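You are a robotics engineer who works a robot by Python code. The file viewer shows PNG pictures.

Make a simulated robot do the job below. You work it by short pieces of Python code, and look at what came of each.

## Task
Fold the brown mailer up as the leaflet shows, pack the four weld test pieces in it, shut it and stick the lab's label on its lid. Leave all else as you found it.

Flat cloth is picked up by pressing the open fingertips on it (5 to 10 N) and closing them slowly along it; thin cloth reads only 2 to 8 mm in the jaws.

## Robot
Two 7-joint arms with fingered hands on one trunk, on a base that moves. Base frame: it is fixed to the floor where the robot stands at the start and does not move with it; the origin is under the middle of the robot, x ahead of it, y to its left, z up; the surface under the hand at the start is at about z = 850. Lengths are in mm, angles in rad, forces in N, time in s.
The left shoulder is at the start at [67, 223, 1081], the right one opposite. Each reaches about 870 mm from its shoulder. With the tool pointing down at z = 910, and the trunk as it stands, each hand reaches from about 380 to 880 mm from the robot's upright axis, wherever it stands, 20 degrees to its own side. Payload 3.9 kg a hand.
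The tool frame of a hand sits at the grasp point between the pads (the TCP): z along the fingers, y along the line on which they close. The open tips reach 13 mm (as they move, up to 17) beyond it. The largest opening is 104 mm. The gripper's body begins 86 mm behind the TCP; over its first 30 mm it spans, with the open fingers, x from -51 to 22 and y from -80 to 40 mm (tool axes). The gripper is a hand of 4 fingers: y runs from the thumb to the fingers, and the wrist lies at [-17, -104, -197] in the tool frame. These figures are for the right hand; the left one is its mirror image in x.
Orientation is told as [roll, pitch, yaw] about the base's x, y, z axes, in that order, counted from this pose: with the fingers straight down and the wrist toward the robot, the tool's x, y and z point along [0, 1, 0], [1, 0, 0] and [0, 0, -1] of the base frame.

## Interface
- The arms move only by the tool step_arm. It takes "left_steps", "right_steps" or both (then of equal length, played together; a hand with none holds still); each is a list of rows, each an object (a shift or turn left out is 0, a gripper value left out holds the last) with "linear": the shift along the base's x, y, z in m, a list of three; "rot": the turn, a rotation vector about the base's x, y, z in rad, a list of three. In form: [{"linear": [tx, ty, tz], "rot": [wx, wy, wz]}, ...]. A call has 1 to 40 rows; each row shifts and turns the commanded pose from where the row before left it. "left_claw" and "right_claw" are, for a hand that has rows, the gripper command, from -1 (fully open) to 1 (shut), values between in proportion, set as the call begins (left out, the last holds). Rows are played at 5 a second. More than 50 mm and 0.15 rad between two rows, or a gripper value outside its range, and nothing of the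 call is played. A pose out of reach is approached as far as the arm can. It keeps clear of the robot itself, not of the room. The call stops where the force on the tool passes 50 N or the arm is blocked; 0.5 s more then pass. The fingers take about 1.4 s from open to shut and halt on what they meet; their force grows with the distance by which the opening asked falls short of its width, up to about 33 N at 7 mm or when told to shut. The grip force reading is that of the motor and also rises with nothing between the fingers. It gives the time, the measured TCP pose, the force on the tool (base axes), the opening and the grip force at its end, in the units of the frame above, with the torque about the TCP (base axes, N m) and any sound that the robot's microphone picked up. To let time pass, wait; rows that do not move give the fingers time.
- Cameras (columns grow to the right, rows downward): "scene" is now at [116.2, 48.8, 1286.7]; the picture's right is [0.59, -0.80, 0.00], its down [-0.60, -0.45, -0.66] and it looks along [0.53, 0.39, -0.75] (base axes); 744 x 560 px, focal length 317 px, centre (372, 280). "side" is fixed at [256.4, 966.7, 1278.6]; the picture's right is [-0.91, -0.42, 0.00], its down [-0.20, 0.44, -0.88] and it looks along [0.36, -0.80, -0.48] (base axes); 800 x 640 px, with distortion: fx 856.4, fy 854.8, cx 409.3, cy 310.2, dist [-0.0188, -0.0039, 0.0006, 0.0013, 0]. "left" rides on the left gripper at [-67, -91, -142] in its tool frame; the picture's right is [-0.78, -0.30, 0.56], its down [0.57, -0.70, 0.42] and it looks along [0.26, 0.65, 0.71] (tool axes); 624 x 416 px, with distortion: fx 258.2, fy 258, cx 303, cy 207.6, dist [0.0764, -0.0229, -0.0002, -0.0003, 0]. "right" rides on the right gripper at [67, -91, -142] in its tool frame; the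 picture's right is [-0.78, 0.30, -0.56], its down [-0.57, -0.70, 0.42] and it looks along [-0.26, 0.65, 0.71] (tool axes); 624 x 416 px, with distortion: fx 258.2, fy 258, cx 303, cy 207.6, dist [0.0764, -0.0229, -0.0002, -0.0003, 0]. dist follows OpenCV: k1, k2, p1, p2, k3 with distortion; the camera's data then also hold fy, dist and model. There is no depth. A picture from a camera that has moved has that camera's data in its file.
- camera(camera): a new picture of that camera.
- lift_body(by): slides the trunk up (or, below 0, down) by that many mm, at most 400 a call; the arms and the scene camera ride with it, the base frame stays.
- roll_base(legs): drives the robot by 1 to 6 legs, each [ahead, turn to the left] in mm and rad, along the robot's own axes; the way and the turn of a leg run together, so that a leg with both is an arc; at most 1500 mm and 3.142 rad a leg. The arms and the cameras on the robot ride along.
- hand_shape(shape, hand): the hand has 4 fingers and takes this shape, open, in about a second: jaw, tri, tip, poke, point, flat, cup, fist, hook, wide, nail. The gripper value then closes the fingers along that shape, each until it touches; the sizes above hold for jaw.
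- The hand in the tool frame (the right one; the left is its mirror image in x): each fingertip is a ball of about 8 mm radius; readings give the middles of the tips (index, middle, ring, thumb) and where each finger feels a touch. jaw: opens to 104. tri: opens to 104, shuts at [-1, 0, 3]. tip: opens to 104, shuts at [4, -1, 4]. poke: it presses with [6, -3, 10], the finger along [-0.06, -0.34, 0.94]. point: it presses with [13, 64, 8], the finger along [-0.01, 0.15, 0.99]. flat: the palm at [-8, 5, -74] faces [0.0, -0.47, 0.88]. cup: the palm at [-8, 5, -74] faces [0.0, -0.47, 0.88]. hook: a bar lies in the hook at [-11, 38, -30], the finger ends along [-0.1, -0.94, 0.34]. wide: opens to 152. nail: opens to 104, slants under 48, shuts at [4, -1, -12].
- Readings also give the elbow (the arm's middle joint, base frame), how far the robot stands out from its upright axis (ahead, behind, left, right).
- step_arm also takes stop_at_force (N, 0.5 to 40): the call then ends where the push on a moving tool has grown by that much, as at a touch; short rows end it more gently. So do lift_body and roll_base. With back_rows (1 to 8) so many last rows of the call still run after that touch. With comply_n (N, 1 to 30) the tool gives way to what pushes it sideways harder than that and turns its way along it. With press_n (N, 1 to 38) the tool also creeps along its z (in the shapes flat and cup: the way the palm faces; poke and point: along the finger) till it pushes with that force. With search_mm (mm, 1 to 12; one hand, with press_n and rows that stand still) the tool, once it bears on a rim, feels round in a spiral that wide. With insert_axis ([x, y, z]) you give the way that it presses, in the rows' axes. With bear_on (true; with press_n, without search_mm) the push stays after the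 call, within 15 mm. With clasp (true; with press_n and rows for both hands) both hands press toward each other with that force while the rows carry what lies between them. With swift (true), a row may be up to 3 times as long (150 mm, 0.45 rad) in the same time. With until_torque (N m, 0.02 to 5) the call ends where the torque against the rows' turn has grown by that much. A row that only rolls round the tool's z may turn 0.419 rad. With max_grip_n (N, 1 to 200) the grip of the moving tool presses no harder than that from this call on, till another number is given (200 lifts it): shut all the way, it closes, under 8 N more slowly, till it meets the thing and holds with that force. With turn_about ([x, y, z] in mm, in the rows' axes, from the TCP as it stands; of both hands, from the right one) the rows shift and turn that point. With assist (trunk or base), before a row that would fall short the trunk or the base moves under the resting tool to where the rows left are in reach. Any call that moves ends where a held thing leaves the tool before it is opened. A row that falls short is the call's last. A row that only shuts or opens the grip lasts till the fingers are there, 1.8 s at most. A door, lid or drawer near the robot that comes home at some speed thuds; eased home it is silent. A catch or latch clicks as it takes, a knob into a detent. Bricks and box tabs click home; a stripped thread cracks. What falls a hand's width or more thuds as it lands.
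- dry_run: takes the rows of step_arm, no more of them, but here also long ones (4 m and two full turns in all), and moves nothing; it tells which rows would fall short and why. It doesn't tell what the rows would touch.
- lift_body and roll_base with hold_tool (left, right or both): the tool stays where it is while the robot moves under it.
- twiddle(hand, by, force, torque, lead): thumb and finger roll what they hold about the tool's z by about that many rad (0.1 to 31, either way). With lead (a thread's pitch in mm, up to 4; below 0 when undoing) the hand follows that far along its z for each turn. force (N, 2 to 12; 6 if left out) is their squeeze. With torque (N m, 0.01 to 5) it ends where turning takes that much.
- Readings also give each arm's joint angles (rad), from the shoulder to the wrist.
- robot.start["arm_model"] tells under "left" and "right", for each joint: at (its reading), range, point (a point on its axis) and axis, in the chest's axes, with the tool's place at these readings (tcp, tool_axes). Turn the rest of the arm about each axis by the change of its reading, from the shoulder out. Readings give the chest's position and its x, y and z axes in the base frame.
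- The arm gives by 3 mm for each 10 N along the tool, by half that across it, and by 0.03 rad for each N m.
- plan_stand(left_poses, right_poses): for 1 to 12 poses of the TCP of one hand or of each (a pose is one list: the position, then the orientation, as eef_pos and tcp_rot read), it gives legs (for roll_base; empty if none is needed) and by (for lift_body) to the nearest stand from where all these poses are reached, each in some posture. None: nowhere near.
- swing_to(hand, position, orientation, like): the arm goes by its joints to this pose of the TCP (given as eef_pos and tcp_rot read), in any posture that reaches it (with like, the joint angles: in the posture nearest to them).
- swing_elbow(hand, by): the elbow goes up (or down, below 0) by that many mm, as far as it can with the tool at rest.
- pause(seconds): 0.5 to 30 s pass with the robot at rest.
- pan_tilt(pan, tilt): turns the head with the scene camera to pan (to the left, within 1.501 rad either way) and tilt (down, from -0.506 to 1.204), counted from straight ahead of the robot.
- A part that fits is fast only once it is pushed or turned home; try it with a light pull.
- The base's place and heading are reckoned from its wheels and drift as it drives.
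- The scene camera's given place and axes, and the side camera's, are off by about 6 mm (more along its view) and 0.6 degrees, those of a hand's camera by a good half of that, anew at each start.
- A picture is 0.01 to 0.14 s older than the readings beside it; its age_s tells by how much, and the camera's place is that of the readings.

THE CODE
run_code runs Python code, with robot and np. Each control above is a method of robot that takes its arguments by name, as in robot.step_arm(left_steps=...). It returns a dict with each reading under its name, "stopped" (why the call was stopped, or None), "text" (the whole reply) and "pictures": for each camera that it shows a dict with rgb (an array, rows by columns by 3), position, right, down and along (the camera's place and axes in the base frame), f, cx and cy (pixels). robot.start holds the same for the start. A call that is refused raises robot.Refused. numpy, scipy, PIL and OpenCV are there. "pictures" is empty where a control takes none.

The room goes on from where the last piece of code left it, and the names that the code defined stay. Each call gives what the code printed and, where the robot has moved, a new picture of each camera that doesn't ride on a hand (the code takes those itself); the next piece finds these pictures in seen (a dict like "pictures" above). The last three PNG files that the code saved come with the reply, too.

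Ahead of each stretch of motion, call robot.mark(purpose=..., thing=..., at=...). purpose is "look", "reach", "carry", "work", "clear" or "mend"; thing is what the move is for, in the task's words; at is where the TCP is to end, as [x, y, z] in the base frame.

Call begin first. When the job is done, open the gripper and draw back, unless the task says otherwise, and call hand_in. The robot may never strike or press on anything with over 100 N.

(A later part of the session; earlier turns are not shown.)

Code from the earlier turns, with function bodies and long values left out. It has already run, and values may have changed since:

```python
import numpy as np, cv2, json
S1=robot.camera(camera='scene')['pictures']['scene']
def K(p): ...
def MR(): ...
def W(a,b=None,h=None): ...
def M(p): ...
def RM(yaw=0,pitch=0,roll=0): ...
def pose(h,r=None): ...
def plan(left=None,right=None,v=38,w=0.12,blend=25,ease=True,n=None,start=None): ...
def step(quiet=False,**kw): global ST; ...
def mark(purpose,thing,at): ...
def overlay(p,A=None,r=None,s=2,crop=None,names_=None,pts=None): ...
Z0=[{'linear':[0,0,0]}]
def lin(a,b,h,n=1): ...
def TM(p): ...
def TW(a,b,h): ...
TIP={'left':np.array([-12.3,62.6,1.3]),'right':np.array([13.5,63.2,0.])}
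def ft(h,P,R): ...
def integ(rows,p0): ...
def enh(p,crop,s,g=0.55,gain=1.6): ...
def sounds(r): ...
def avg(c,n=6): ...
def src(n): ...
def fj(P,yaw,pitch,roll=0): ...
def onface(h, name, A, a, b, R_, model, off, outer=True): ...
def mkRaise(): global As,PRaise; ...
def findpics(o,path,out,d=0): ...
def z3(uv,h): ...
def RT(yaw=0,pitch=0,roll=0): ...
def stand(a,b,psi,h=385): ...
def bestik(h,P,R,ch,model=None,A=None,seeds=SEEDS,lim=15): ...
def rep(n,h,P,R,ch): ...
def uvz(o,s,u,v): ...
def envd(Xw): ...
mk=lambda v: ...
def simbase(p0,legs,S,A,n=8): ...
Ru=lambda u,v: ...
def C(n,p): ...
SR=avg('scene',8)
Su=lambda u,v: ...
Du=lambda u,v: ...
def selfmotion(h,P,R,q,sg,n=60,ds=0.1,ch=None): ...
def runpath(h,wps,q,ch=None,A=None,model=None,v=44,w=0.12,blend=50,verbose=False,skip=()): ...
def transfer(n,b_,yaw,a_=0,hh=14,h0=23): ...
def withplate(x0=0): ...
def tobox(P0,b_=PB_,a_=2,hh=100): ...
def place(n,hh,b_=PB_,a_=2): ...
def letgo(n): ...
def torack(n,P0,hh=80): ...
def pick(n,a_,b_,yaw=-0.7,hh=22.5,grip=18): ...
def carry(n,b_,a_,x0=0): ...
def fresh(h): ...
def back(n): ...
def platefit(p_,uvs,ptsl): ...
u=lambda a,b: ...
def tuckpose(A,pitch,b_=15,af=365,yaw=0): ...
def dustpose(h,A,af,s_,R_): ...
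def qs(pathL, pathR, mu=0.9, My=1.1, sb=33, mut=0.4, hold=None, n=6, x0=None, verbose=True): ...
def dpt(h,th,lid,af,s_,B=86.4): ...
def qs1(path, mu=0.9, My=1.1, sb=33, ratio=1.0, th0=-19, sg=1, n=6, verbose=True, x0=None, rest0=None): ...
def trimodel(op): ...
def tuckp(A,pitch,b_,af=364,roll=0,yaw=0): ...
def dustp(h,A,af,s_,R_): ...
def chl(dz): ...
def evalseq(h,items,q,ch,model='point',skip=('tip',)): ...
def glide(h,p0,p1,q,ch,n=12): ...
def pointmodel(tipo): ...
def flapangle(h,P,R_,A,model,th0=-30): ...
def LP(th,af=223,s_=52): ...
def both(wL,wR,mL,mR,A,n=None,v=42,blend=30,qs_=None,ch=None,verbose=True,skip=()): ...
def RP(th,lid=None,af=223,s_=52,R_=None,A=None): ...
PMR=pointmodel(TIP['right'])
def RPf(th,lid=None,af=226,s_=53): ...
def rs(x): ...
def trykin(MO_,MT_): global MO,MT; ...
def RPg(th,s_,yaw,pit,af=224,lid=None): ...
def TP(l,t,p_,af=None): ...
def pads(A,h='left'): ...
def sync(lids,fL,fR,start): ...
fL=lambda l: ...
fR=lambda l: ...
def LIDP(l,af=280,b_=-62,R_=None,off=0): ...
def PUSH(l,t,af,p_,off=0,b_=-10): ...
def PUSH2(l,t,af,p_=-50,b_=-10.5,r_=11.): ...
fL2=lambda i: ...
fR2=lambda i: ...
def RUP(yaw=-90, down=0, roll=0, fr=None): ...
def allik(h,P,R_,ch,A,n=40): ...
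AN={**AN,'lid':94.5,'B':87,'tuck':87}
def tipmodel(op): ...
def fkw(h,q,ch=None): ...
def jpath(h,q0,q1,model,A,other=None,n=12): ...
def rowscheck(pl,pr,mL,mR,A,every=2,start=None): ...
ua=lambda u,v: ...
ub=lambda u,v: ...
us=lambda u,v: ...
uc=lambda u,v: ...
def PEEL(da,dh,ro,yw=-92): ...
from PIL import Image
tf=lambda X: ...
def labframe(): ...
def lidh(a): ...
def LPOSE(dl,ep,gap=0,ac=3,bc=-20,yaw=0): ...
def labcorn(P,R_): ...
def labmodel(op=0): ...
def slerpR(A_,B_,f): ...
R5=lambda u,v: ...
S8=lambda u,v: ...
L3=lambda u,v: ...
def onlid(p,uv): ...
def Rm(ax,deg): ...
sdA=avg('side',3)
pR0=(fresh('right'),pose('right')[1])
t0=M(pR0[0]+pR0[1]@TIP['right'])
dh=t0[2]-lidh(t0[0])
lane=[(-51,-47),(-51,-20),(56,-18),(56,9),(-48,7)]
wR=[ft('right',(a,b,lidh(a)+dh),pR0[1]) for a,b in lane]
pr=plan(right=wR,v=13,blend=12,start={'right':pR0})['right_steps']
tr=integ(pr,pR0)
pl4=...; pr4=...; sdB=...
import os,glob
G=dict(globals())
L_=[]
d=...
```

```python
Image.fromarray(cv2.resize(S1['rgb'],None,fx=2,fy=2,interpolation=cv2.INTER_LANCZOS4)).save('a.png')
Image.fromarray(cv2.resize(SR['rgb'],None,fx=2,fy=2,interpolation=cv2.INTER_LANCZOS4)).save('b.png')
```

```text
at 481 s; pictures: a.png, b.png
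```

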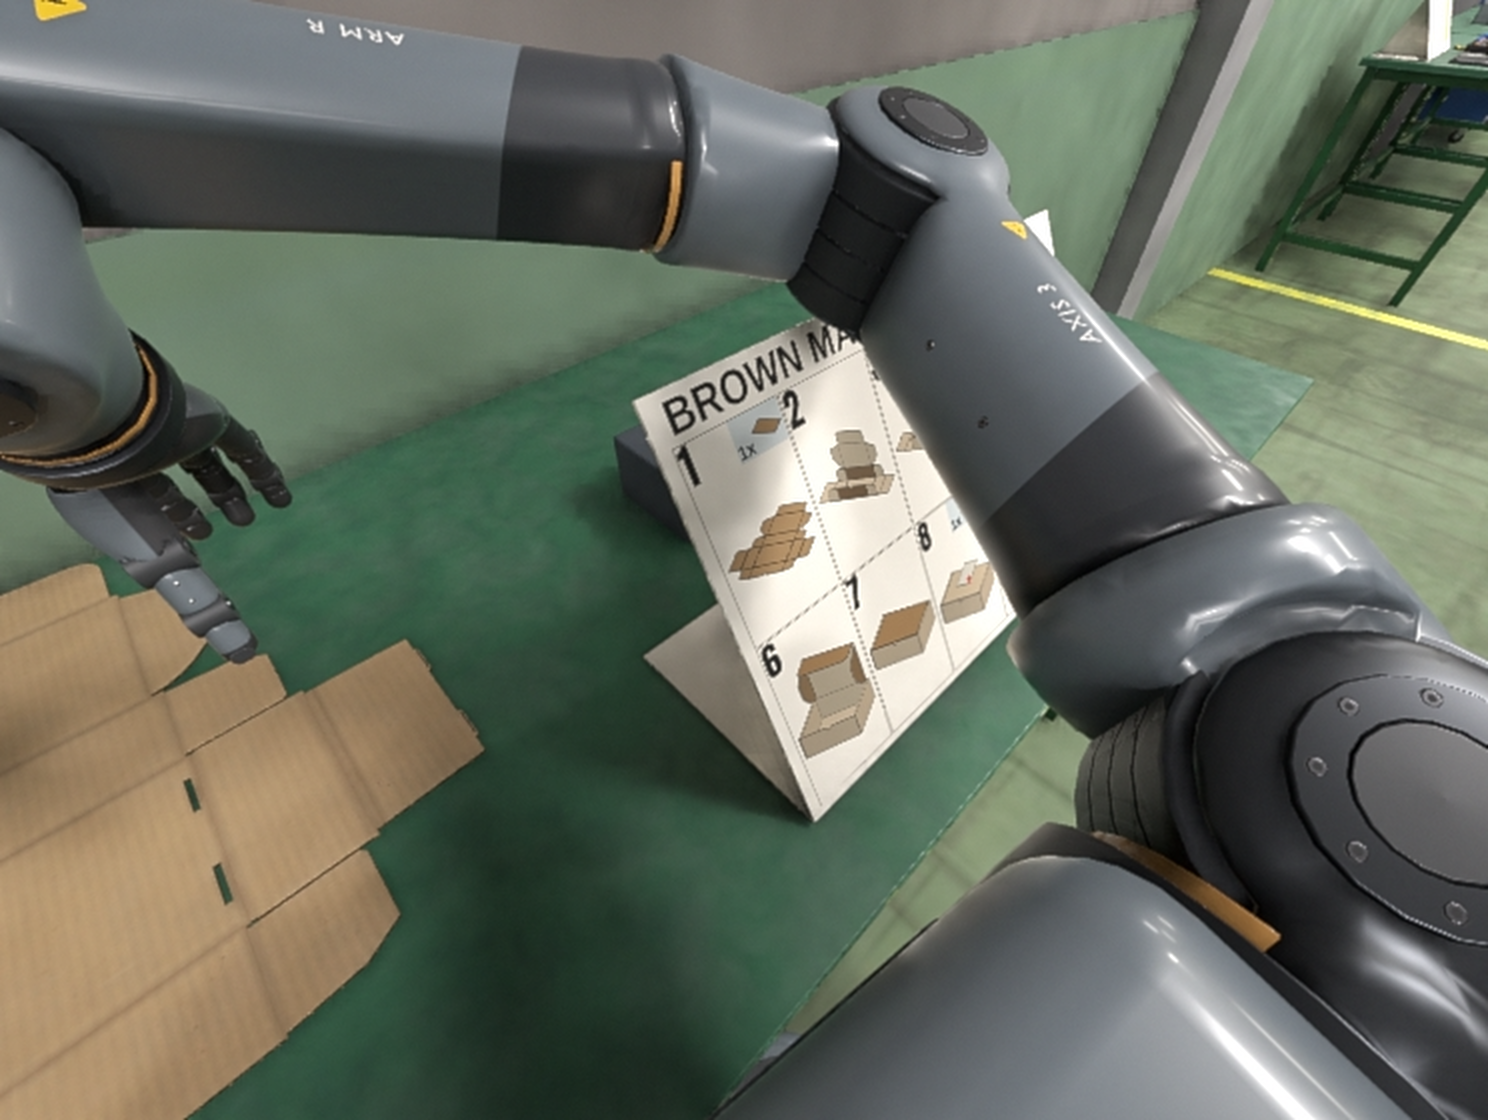

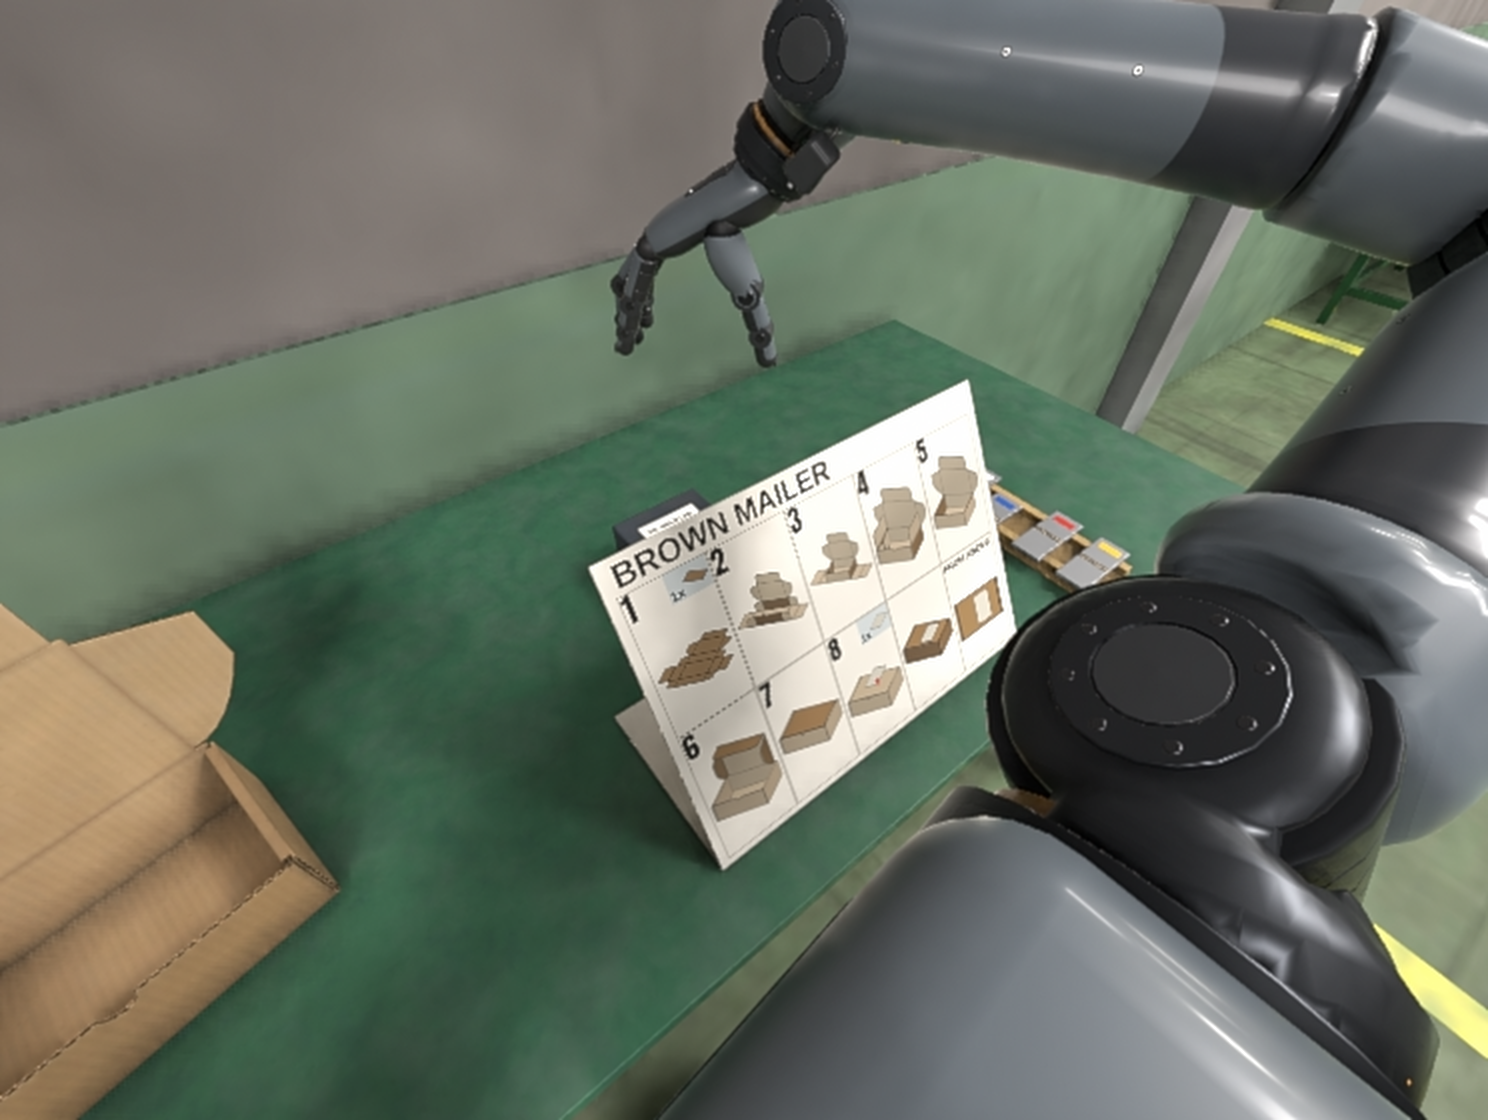

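```python
pL0=(fresh('left'),pose('left')[1]);pR0=(fresh('right'),pose('right')[1])
L1=(pL0[0]+[0,0,24],pL0[1]);R1=(pR0[0]+[0,0,24],pR0[1])
L2=(W(-110,150,290),Rm([0,0,1],-25)@pL0[1]);R2=(W(-90,-170,300),RM(55,8))
pp,ql,qr=both([L1,(L1[0]+MR()@[-10,10,70],L1[1]),L2],[R1,(R1[0]+MR()@[0,-10,70],R1[1]),R2],tipmodel(104),PMR,AN,v=40,blend=40)
up=lin(0,0,8,1)+lin(0,0,16,1)
d=robot.dry_run(left_steps=up+pp['left_steps'],right_steps=up+pp['right_steps'])['text'];print(d[:60])
```

```text
0 0 0 [0.5, 0.62] (54, 'ring', 'index') [('index', 'oL', 15)] [('tip', 'lid', 38), ('tip', 'tuck', 43)]
1 0 0 [0.46, 0.65] (63, 'ring', 'index') [] [('upper', 'leaflet', 55), ('fore', 'leaflet', 55)]
2 0 0 [0.41, 0.7] (77, 'thumb', 'index') [] []
3 0 0 [0.38, 0.66] (89, 'thumb', 'index') [] []
4 0 0 [0.36, 0.55] (115, 'thumb', 'index') [] []
5 0 0 [0.34, 0.45] (147, 'thumb', 'index') [] []
6 0 0 [0.32, 0.38] (167, 'upper', 'cam') [] []
7 0 1 [0.31, 0.34] (167, 'upper', 'cam') [] []
every row is in reach
left fingertips at the last pose, as n
at 481 s; pictures: scene, side
```

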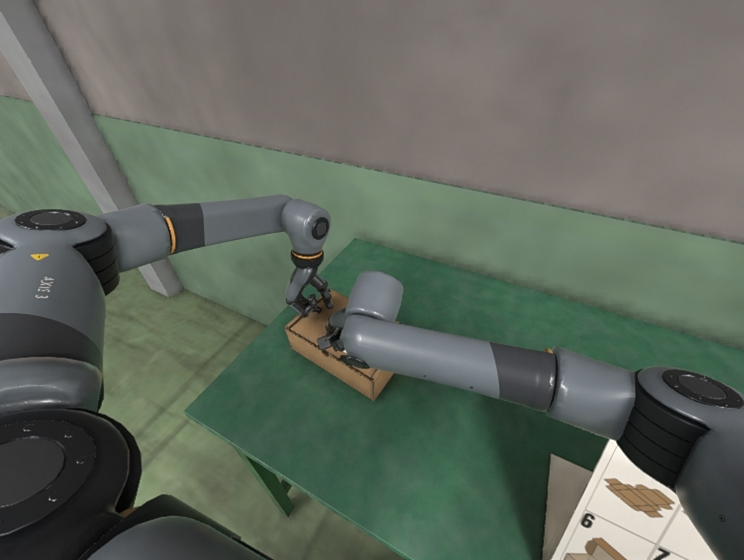

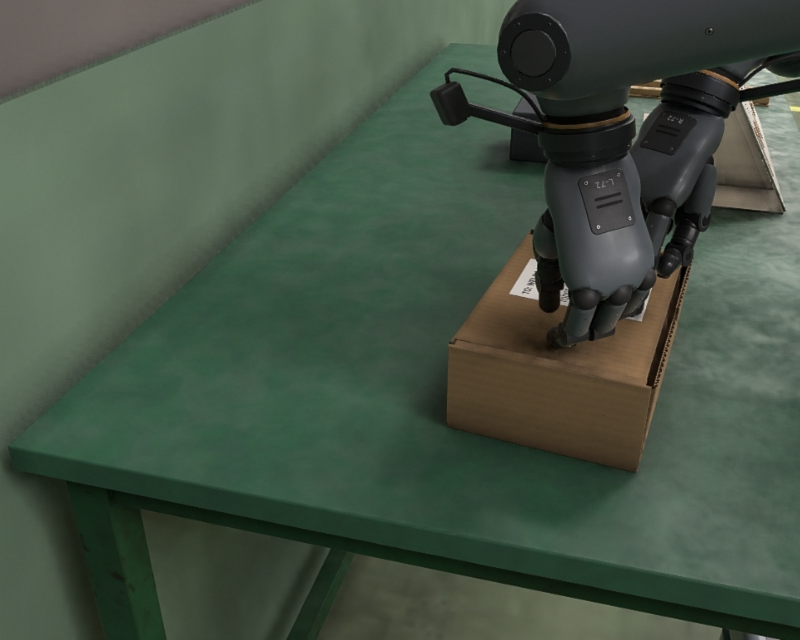

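```python
pR0=(fresh('right'),pose('right')[1]);t0=M(pR0[0]+pR0[1]@TIP['right']);dh=t0[2]-lidh(t0[0])
wR=[ft('right',(a,b,lidh(a)+dh),pR0[1]) for a,b in [(-51,-20),(54,-19)]]
pr=plan(right=wR,v=10,blend=8,start={'right':pR0})['right_steps'];print(len(pr))
d=robot.dry_run(right_steps=pr)['text'];print(d[:60])
if d.startswith('every row'):
    mark('work',"lab's label",wR[-1][0])
    r=step(right_steps=pr,press_n=9,insert_axis=[0,0,-1])
    pL0=(fresh('left'),pose('left')[1]);pR0=(fresh('right'),pose('right')[1])
    L1=(pL0[0]+[0,0,24],pL0[1]);R1=(pR0[0]+[0,0,24],pR0[1])
    L2=(W(-110,150,290),Rm([0,0,1],-25)@pL0[1]);R2=(W(-50,-190,300),RM(58,8))
    pp,ql,qr=both([L1,(L1[0]+MR()@[-10,10,70],L1[1]),L2],[R1,(R1[0]+MR()@[0,-10,70],R1[1]),R2],tipmodel(104),PMR,AN,v=40,blend=40)
    d=robot.dry_run(left_steps=up+pp['left_steps'],right_steps=up+pp['right_steps'])['text'];print(d[:60])
    if d.startswith('every row') and not r['stopped']:
        mark('clear','brown mailer',R2[0])
        r=step(left_steps=up,right_steps=up,quiet=True)
        r=step(**pp,left_claw=-1,right_claw=-1)
pl4=avg('left',4);pr4=avg('right',4);sc4=avg('scene',6);sdB=avg('side',6)
Image.fromarray(enh(sdB,(420,200,720,490),4,1,1.1)).save('a.png')
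Image.fromarray(enh(sc4,(270,275,430,415),7,1,1.1)).save('b.png')
Image.fromarray(np.vstack([enh(pl4,(0,0,624,416),1.5,1,1.1),enh(pr4,(0,0,624,416),1.5,1,1.1)])).save('c.png')
```

```text
15
every row is in reach
right fingertips at the last pose, as 
stopped: None | t 484.2 | chest z 1269.5
left M [ 1.7 73.4 98.7] ypr [135.4  29.2   7.5] F [0.1 0.5 8. ] T [0.09, -0.03, 0.02] op 13.2 g 0.0 tip
    tips [[0.5, 84.9, 88.0], [-15.8, 84.0, 141.5], [-30.0, 72.4, 152.7], [12.2, 63.1, 102.7]] q [1.1, 1.28, -1.35, 1.32, -1.5, 1.44, -0.81]
right M [ 35.4 -79.   95.3] ypr [65.6  8.7  0.3] F [-2.2  0.   7.2] T [0.53, -0.04, 0.2] op 0.2 g 0.0 point
    tips [[49.8, -15.8, 85.7], [45.9, -82.1, 151.6], [62.7, -92.9, 156.7], [32.2, -40.8, 117.1]] q [1.25, 0.24, -1.32, 1.36, 1.04, -1.01, 0.49]
  * left_still pressing with 8
  * left_touch [[-12.1, 14.1, 13.2], None, None, None]
  * right_touch [[10.5, 69.9, 4.7], None, None, None]
  * right joints allow a turn about the tool's z of [1.396, -0.873]
0 0 0 [0.51, 0.68] (43, 'thumb', 'index') [('index', 'oL', 13)] [('tip', 'lid', 39), ('fore', 'leaflet', 46)]
1 0 0 [0.46, 0.72] (53, 'thumb', 'index') [] [('fore', 'leaflet', 59)]
2 0 0 [0.41, 0.78] (75, 'thumb', 'index') [] []
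3 0 0 [0.38, 0.75] (106, 'thumb', 'index') [] []
4 0 0 [0.36, 0.65] (140, 'thumb', 'index') [] []
5 0 0 [0.34, 0.52] (175, 'thumb', 'index') [] []
6 0 0 [0.32, 0.43] (205, 'thumb', 'index') [] []
7 0 1 [0.31, 0.38] (214, 'upper', 'cam') [] []
every row is in reach
left fingertips at the last pose, as n
stopped: None | t 487.3 | chest z 1270.5
left M [-109.9  148.5  286.4] ypr [111.   29.2   8.1] F [ 0.6 -0.1 -0.2] T [0.01, 0.0, 0.01] op 104.0 g 0.0 tip
    tips [[-116.3, 198.0, 254.2], [-121.1, 165.5, 329.2], [-138.6, 161.0, 340.7], [-90.9, 98.5, 315.6]] q [1.2, 1.81, -1.2, 1.58, -1.4, 1.7, -1.43]
right M [ -46.3 -193.9  294.8] ypr [57.4  9.2 -0.1] F [0.6 0.7 0.6] T [0.04, 0.01, 0.01] op 0.0 g 0.1 point
    tips [[-24.7, -134.7, 284.8], [-36.3, -197.8, 351.1], [-21.3, -210.7, 356.4], [-44.0, -155.3, 316.2]] q [1.33, 0.69, -1.02, 2.13, 1.21, -1.46, 0.87]
  * left joints allow a turn about the tool's z of [1.222, -1.222]
  * right joints allow a turn about the tool's z of [2.443, -2.618]
at 487 s; pictures: scene, side, a.png, b.png, c.png
```

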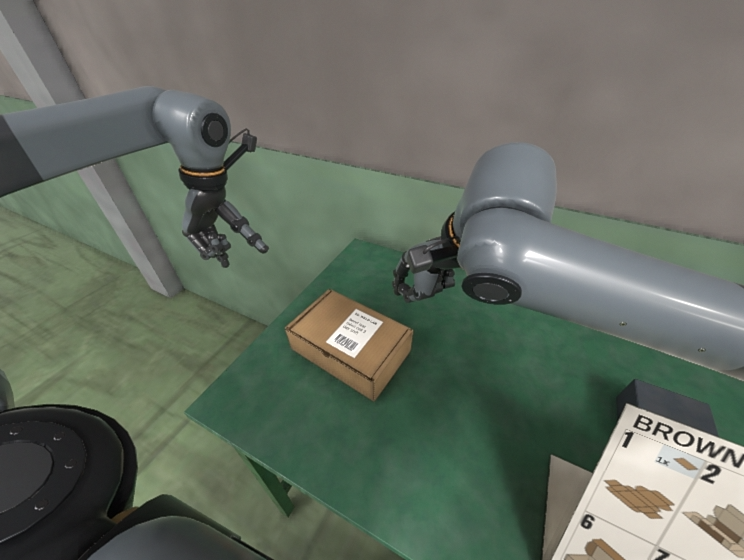

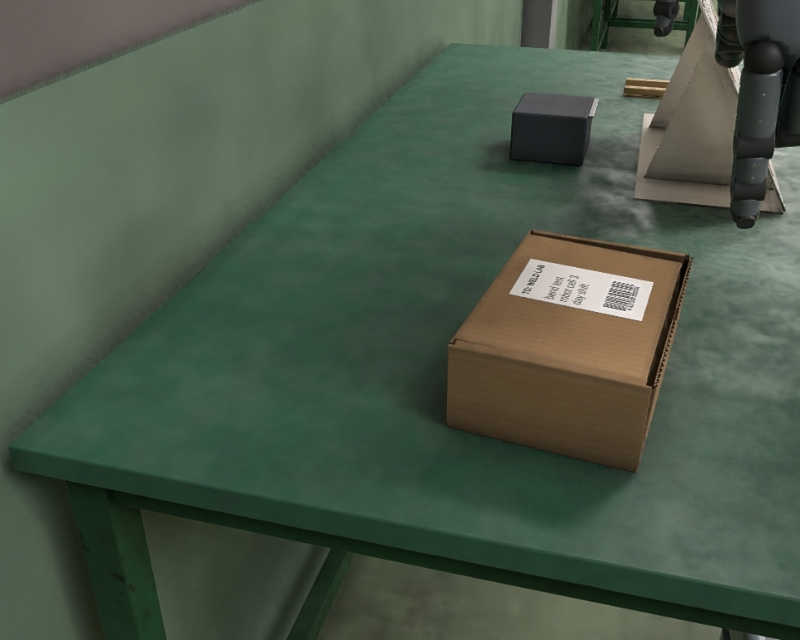

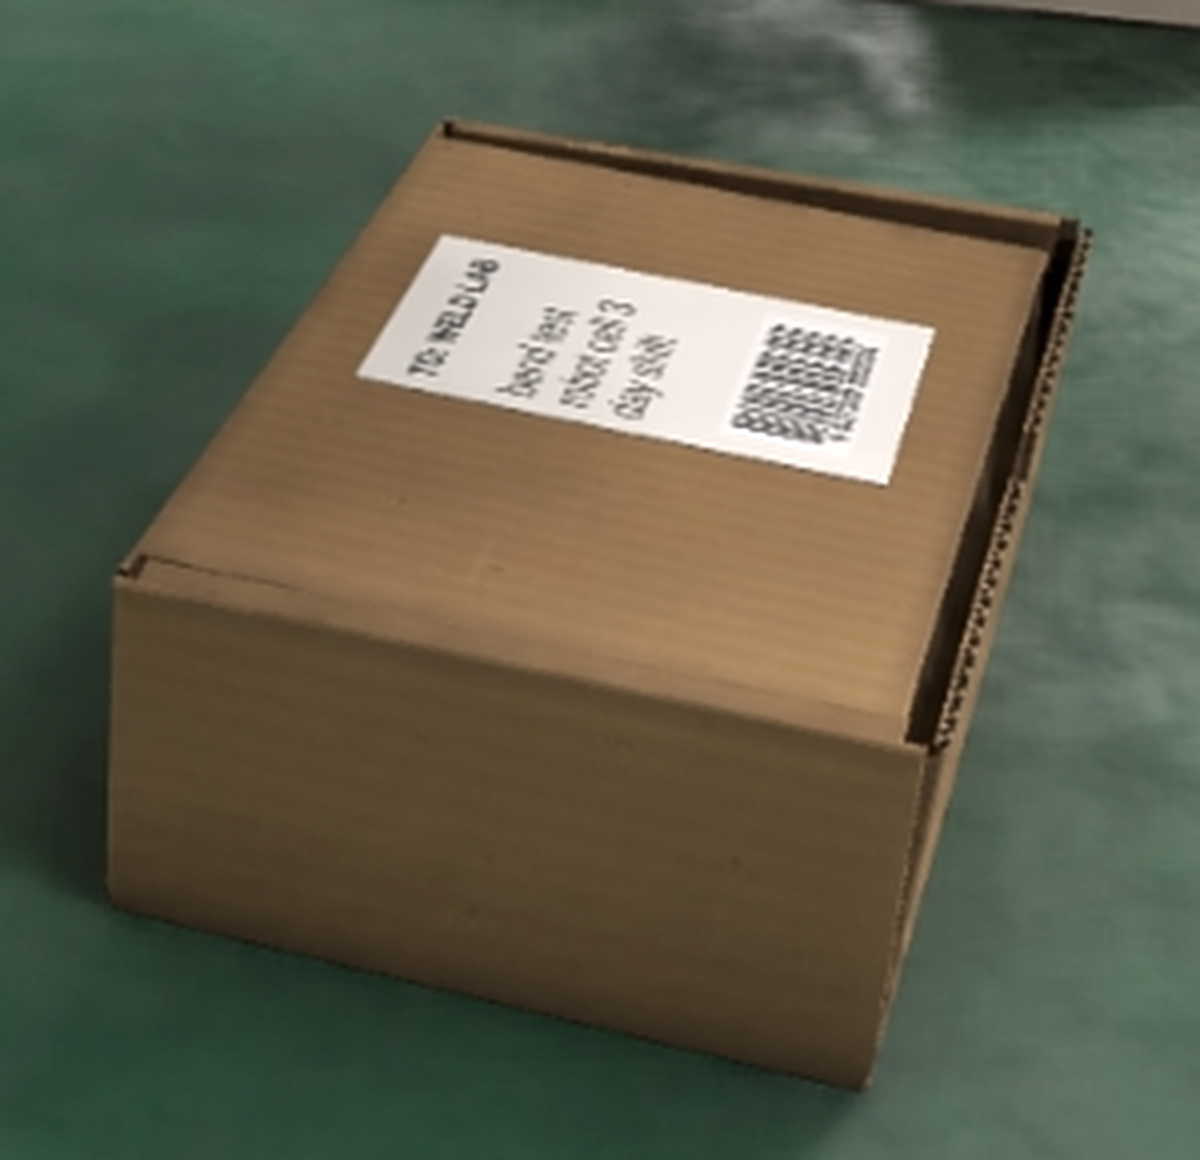

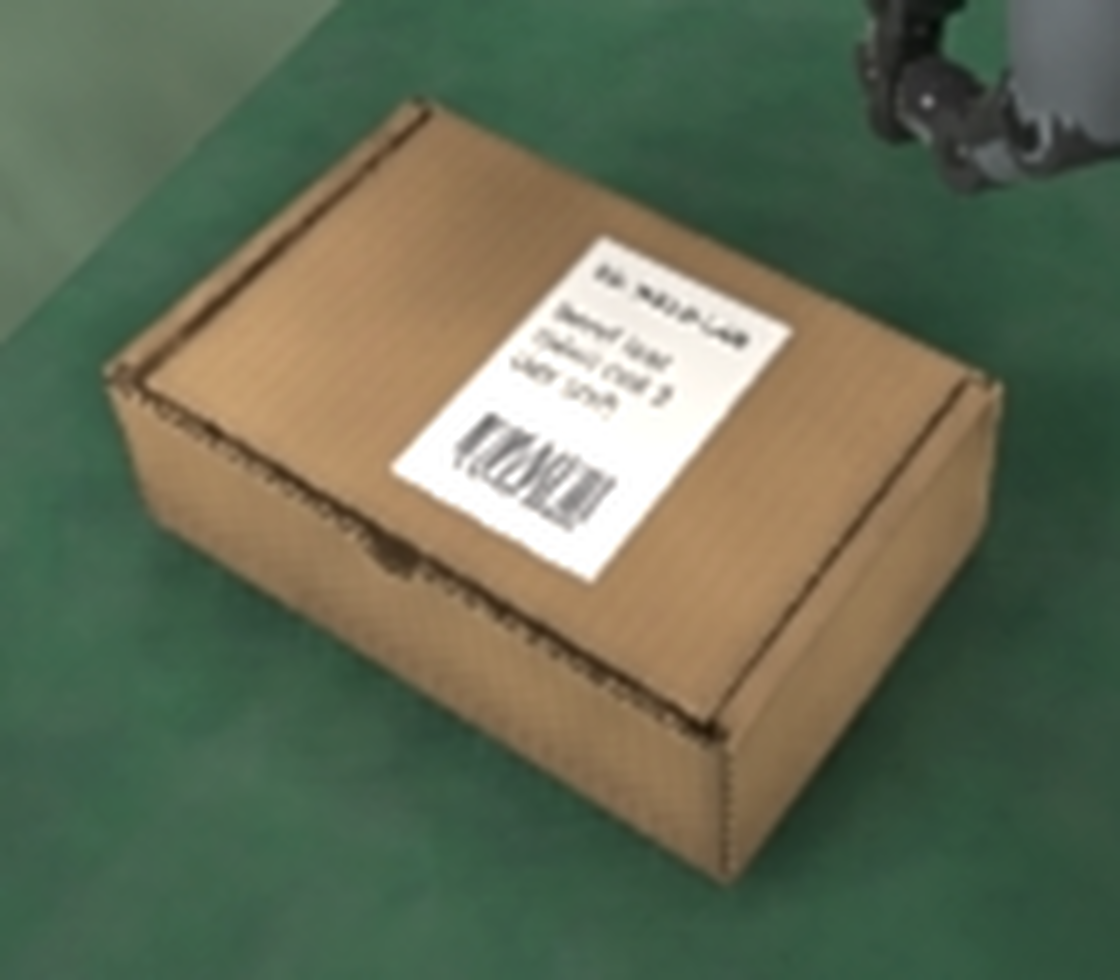

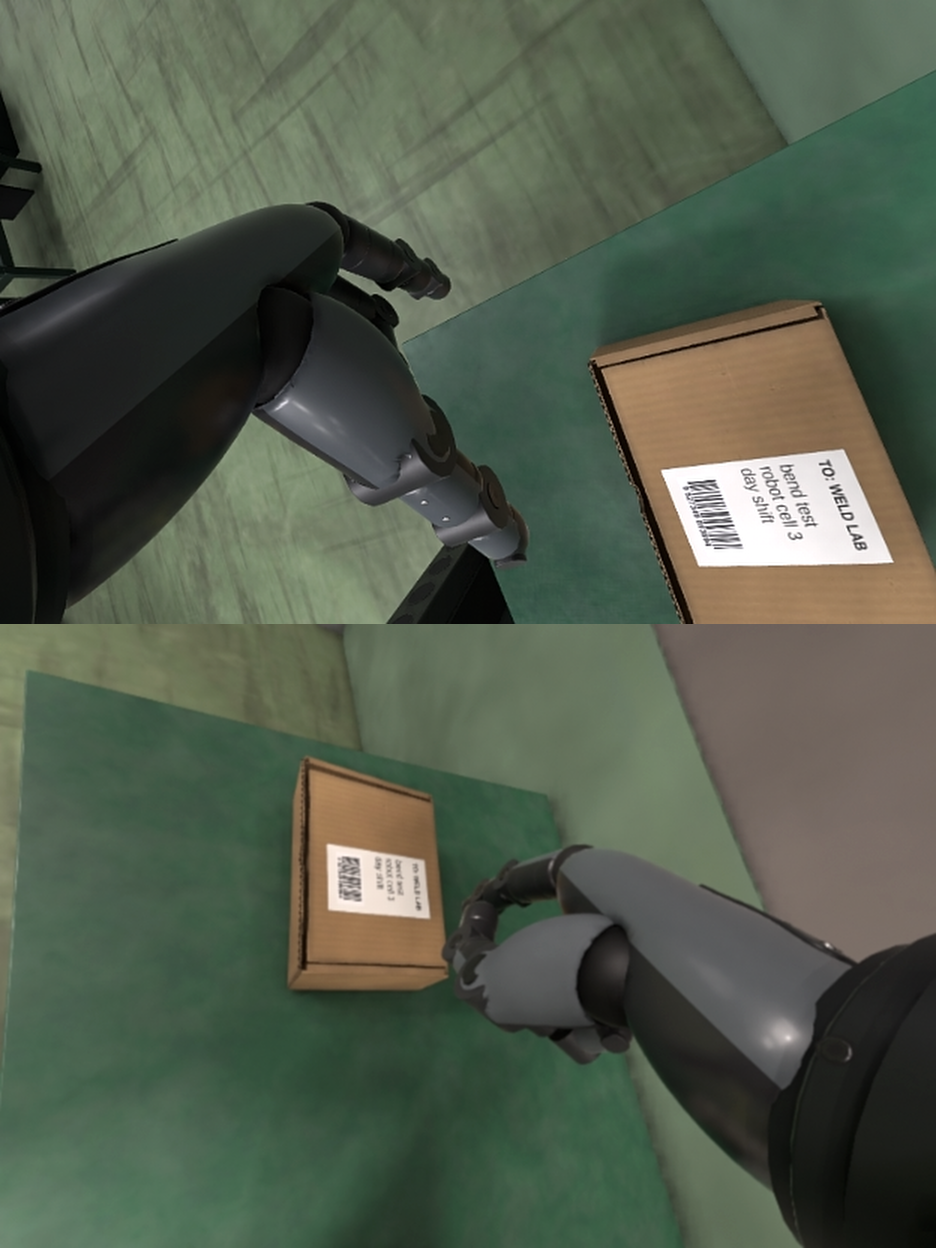

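```python
s0=robot.start['pictures']['side'];s1=avg('side',6)
a=enh(s0,(480,0,800,230),3,1,1.1);b=enh(s1,(480,0,800,230),3,1,1.1)
Image.fromarray(np.vstack([a,b])).save('a.png')
for k,uv in dict(FL=(888,484),FR=(935,329),BR=(441,236),BL=(357,374)).items(): print(k,onlid(sdB,uvz((420,200),4,*uv)))
```

```text
FL [-55.1  20.4  76.8]
FR [-53.7 -55.4  76.8]
BR [ 60.2 -52.5  80.6]
BL [58.6 22.1 80.6]
at 487 s; pictures: a.png
```

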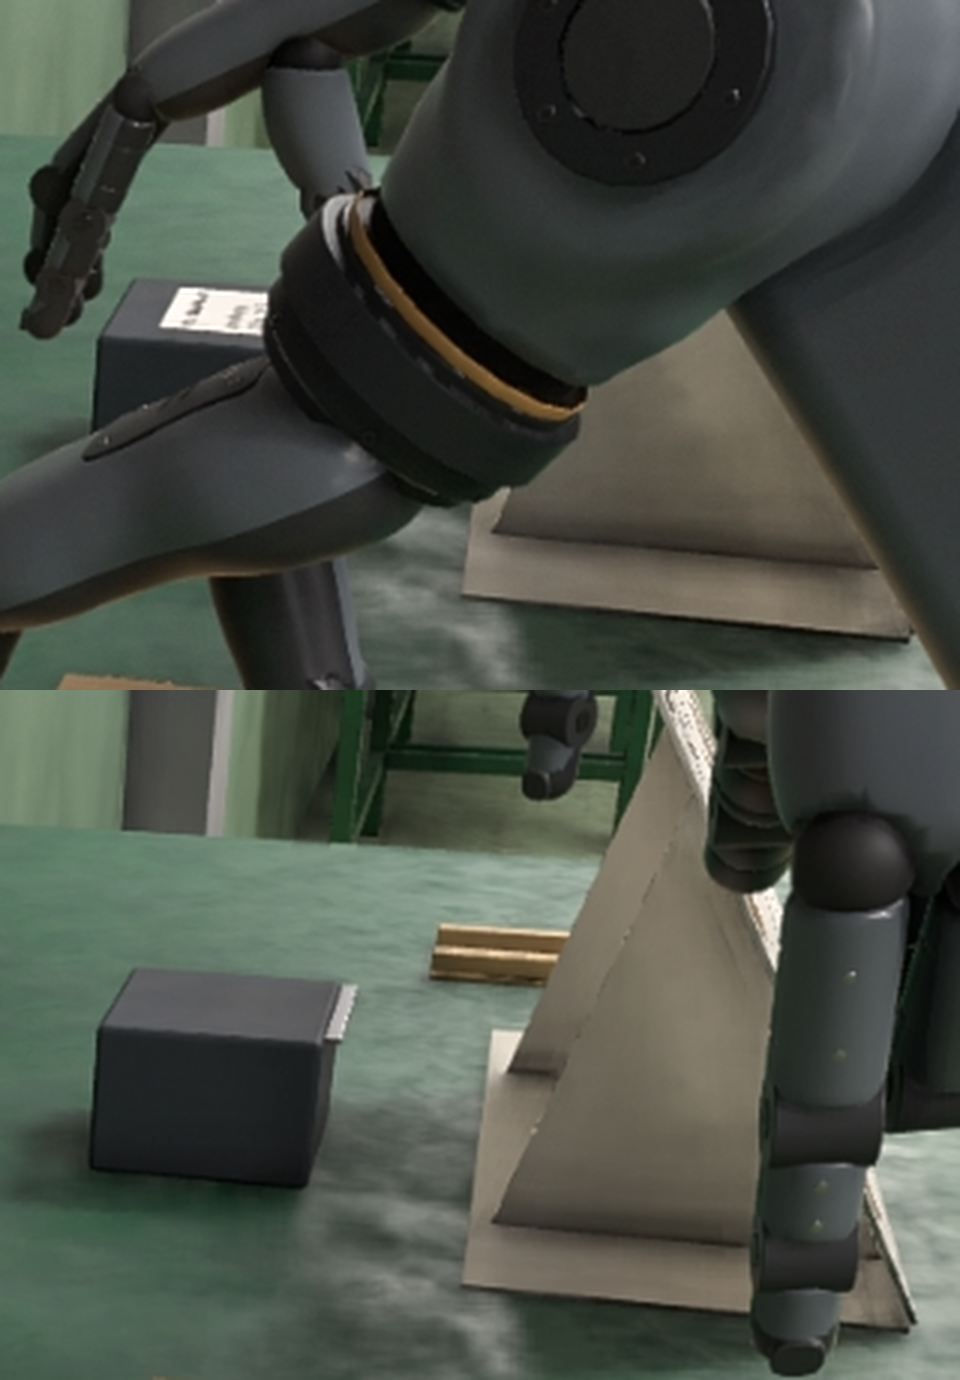

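Request:
hand_in()

```text
Handed in.
```

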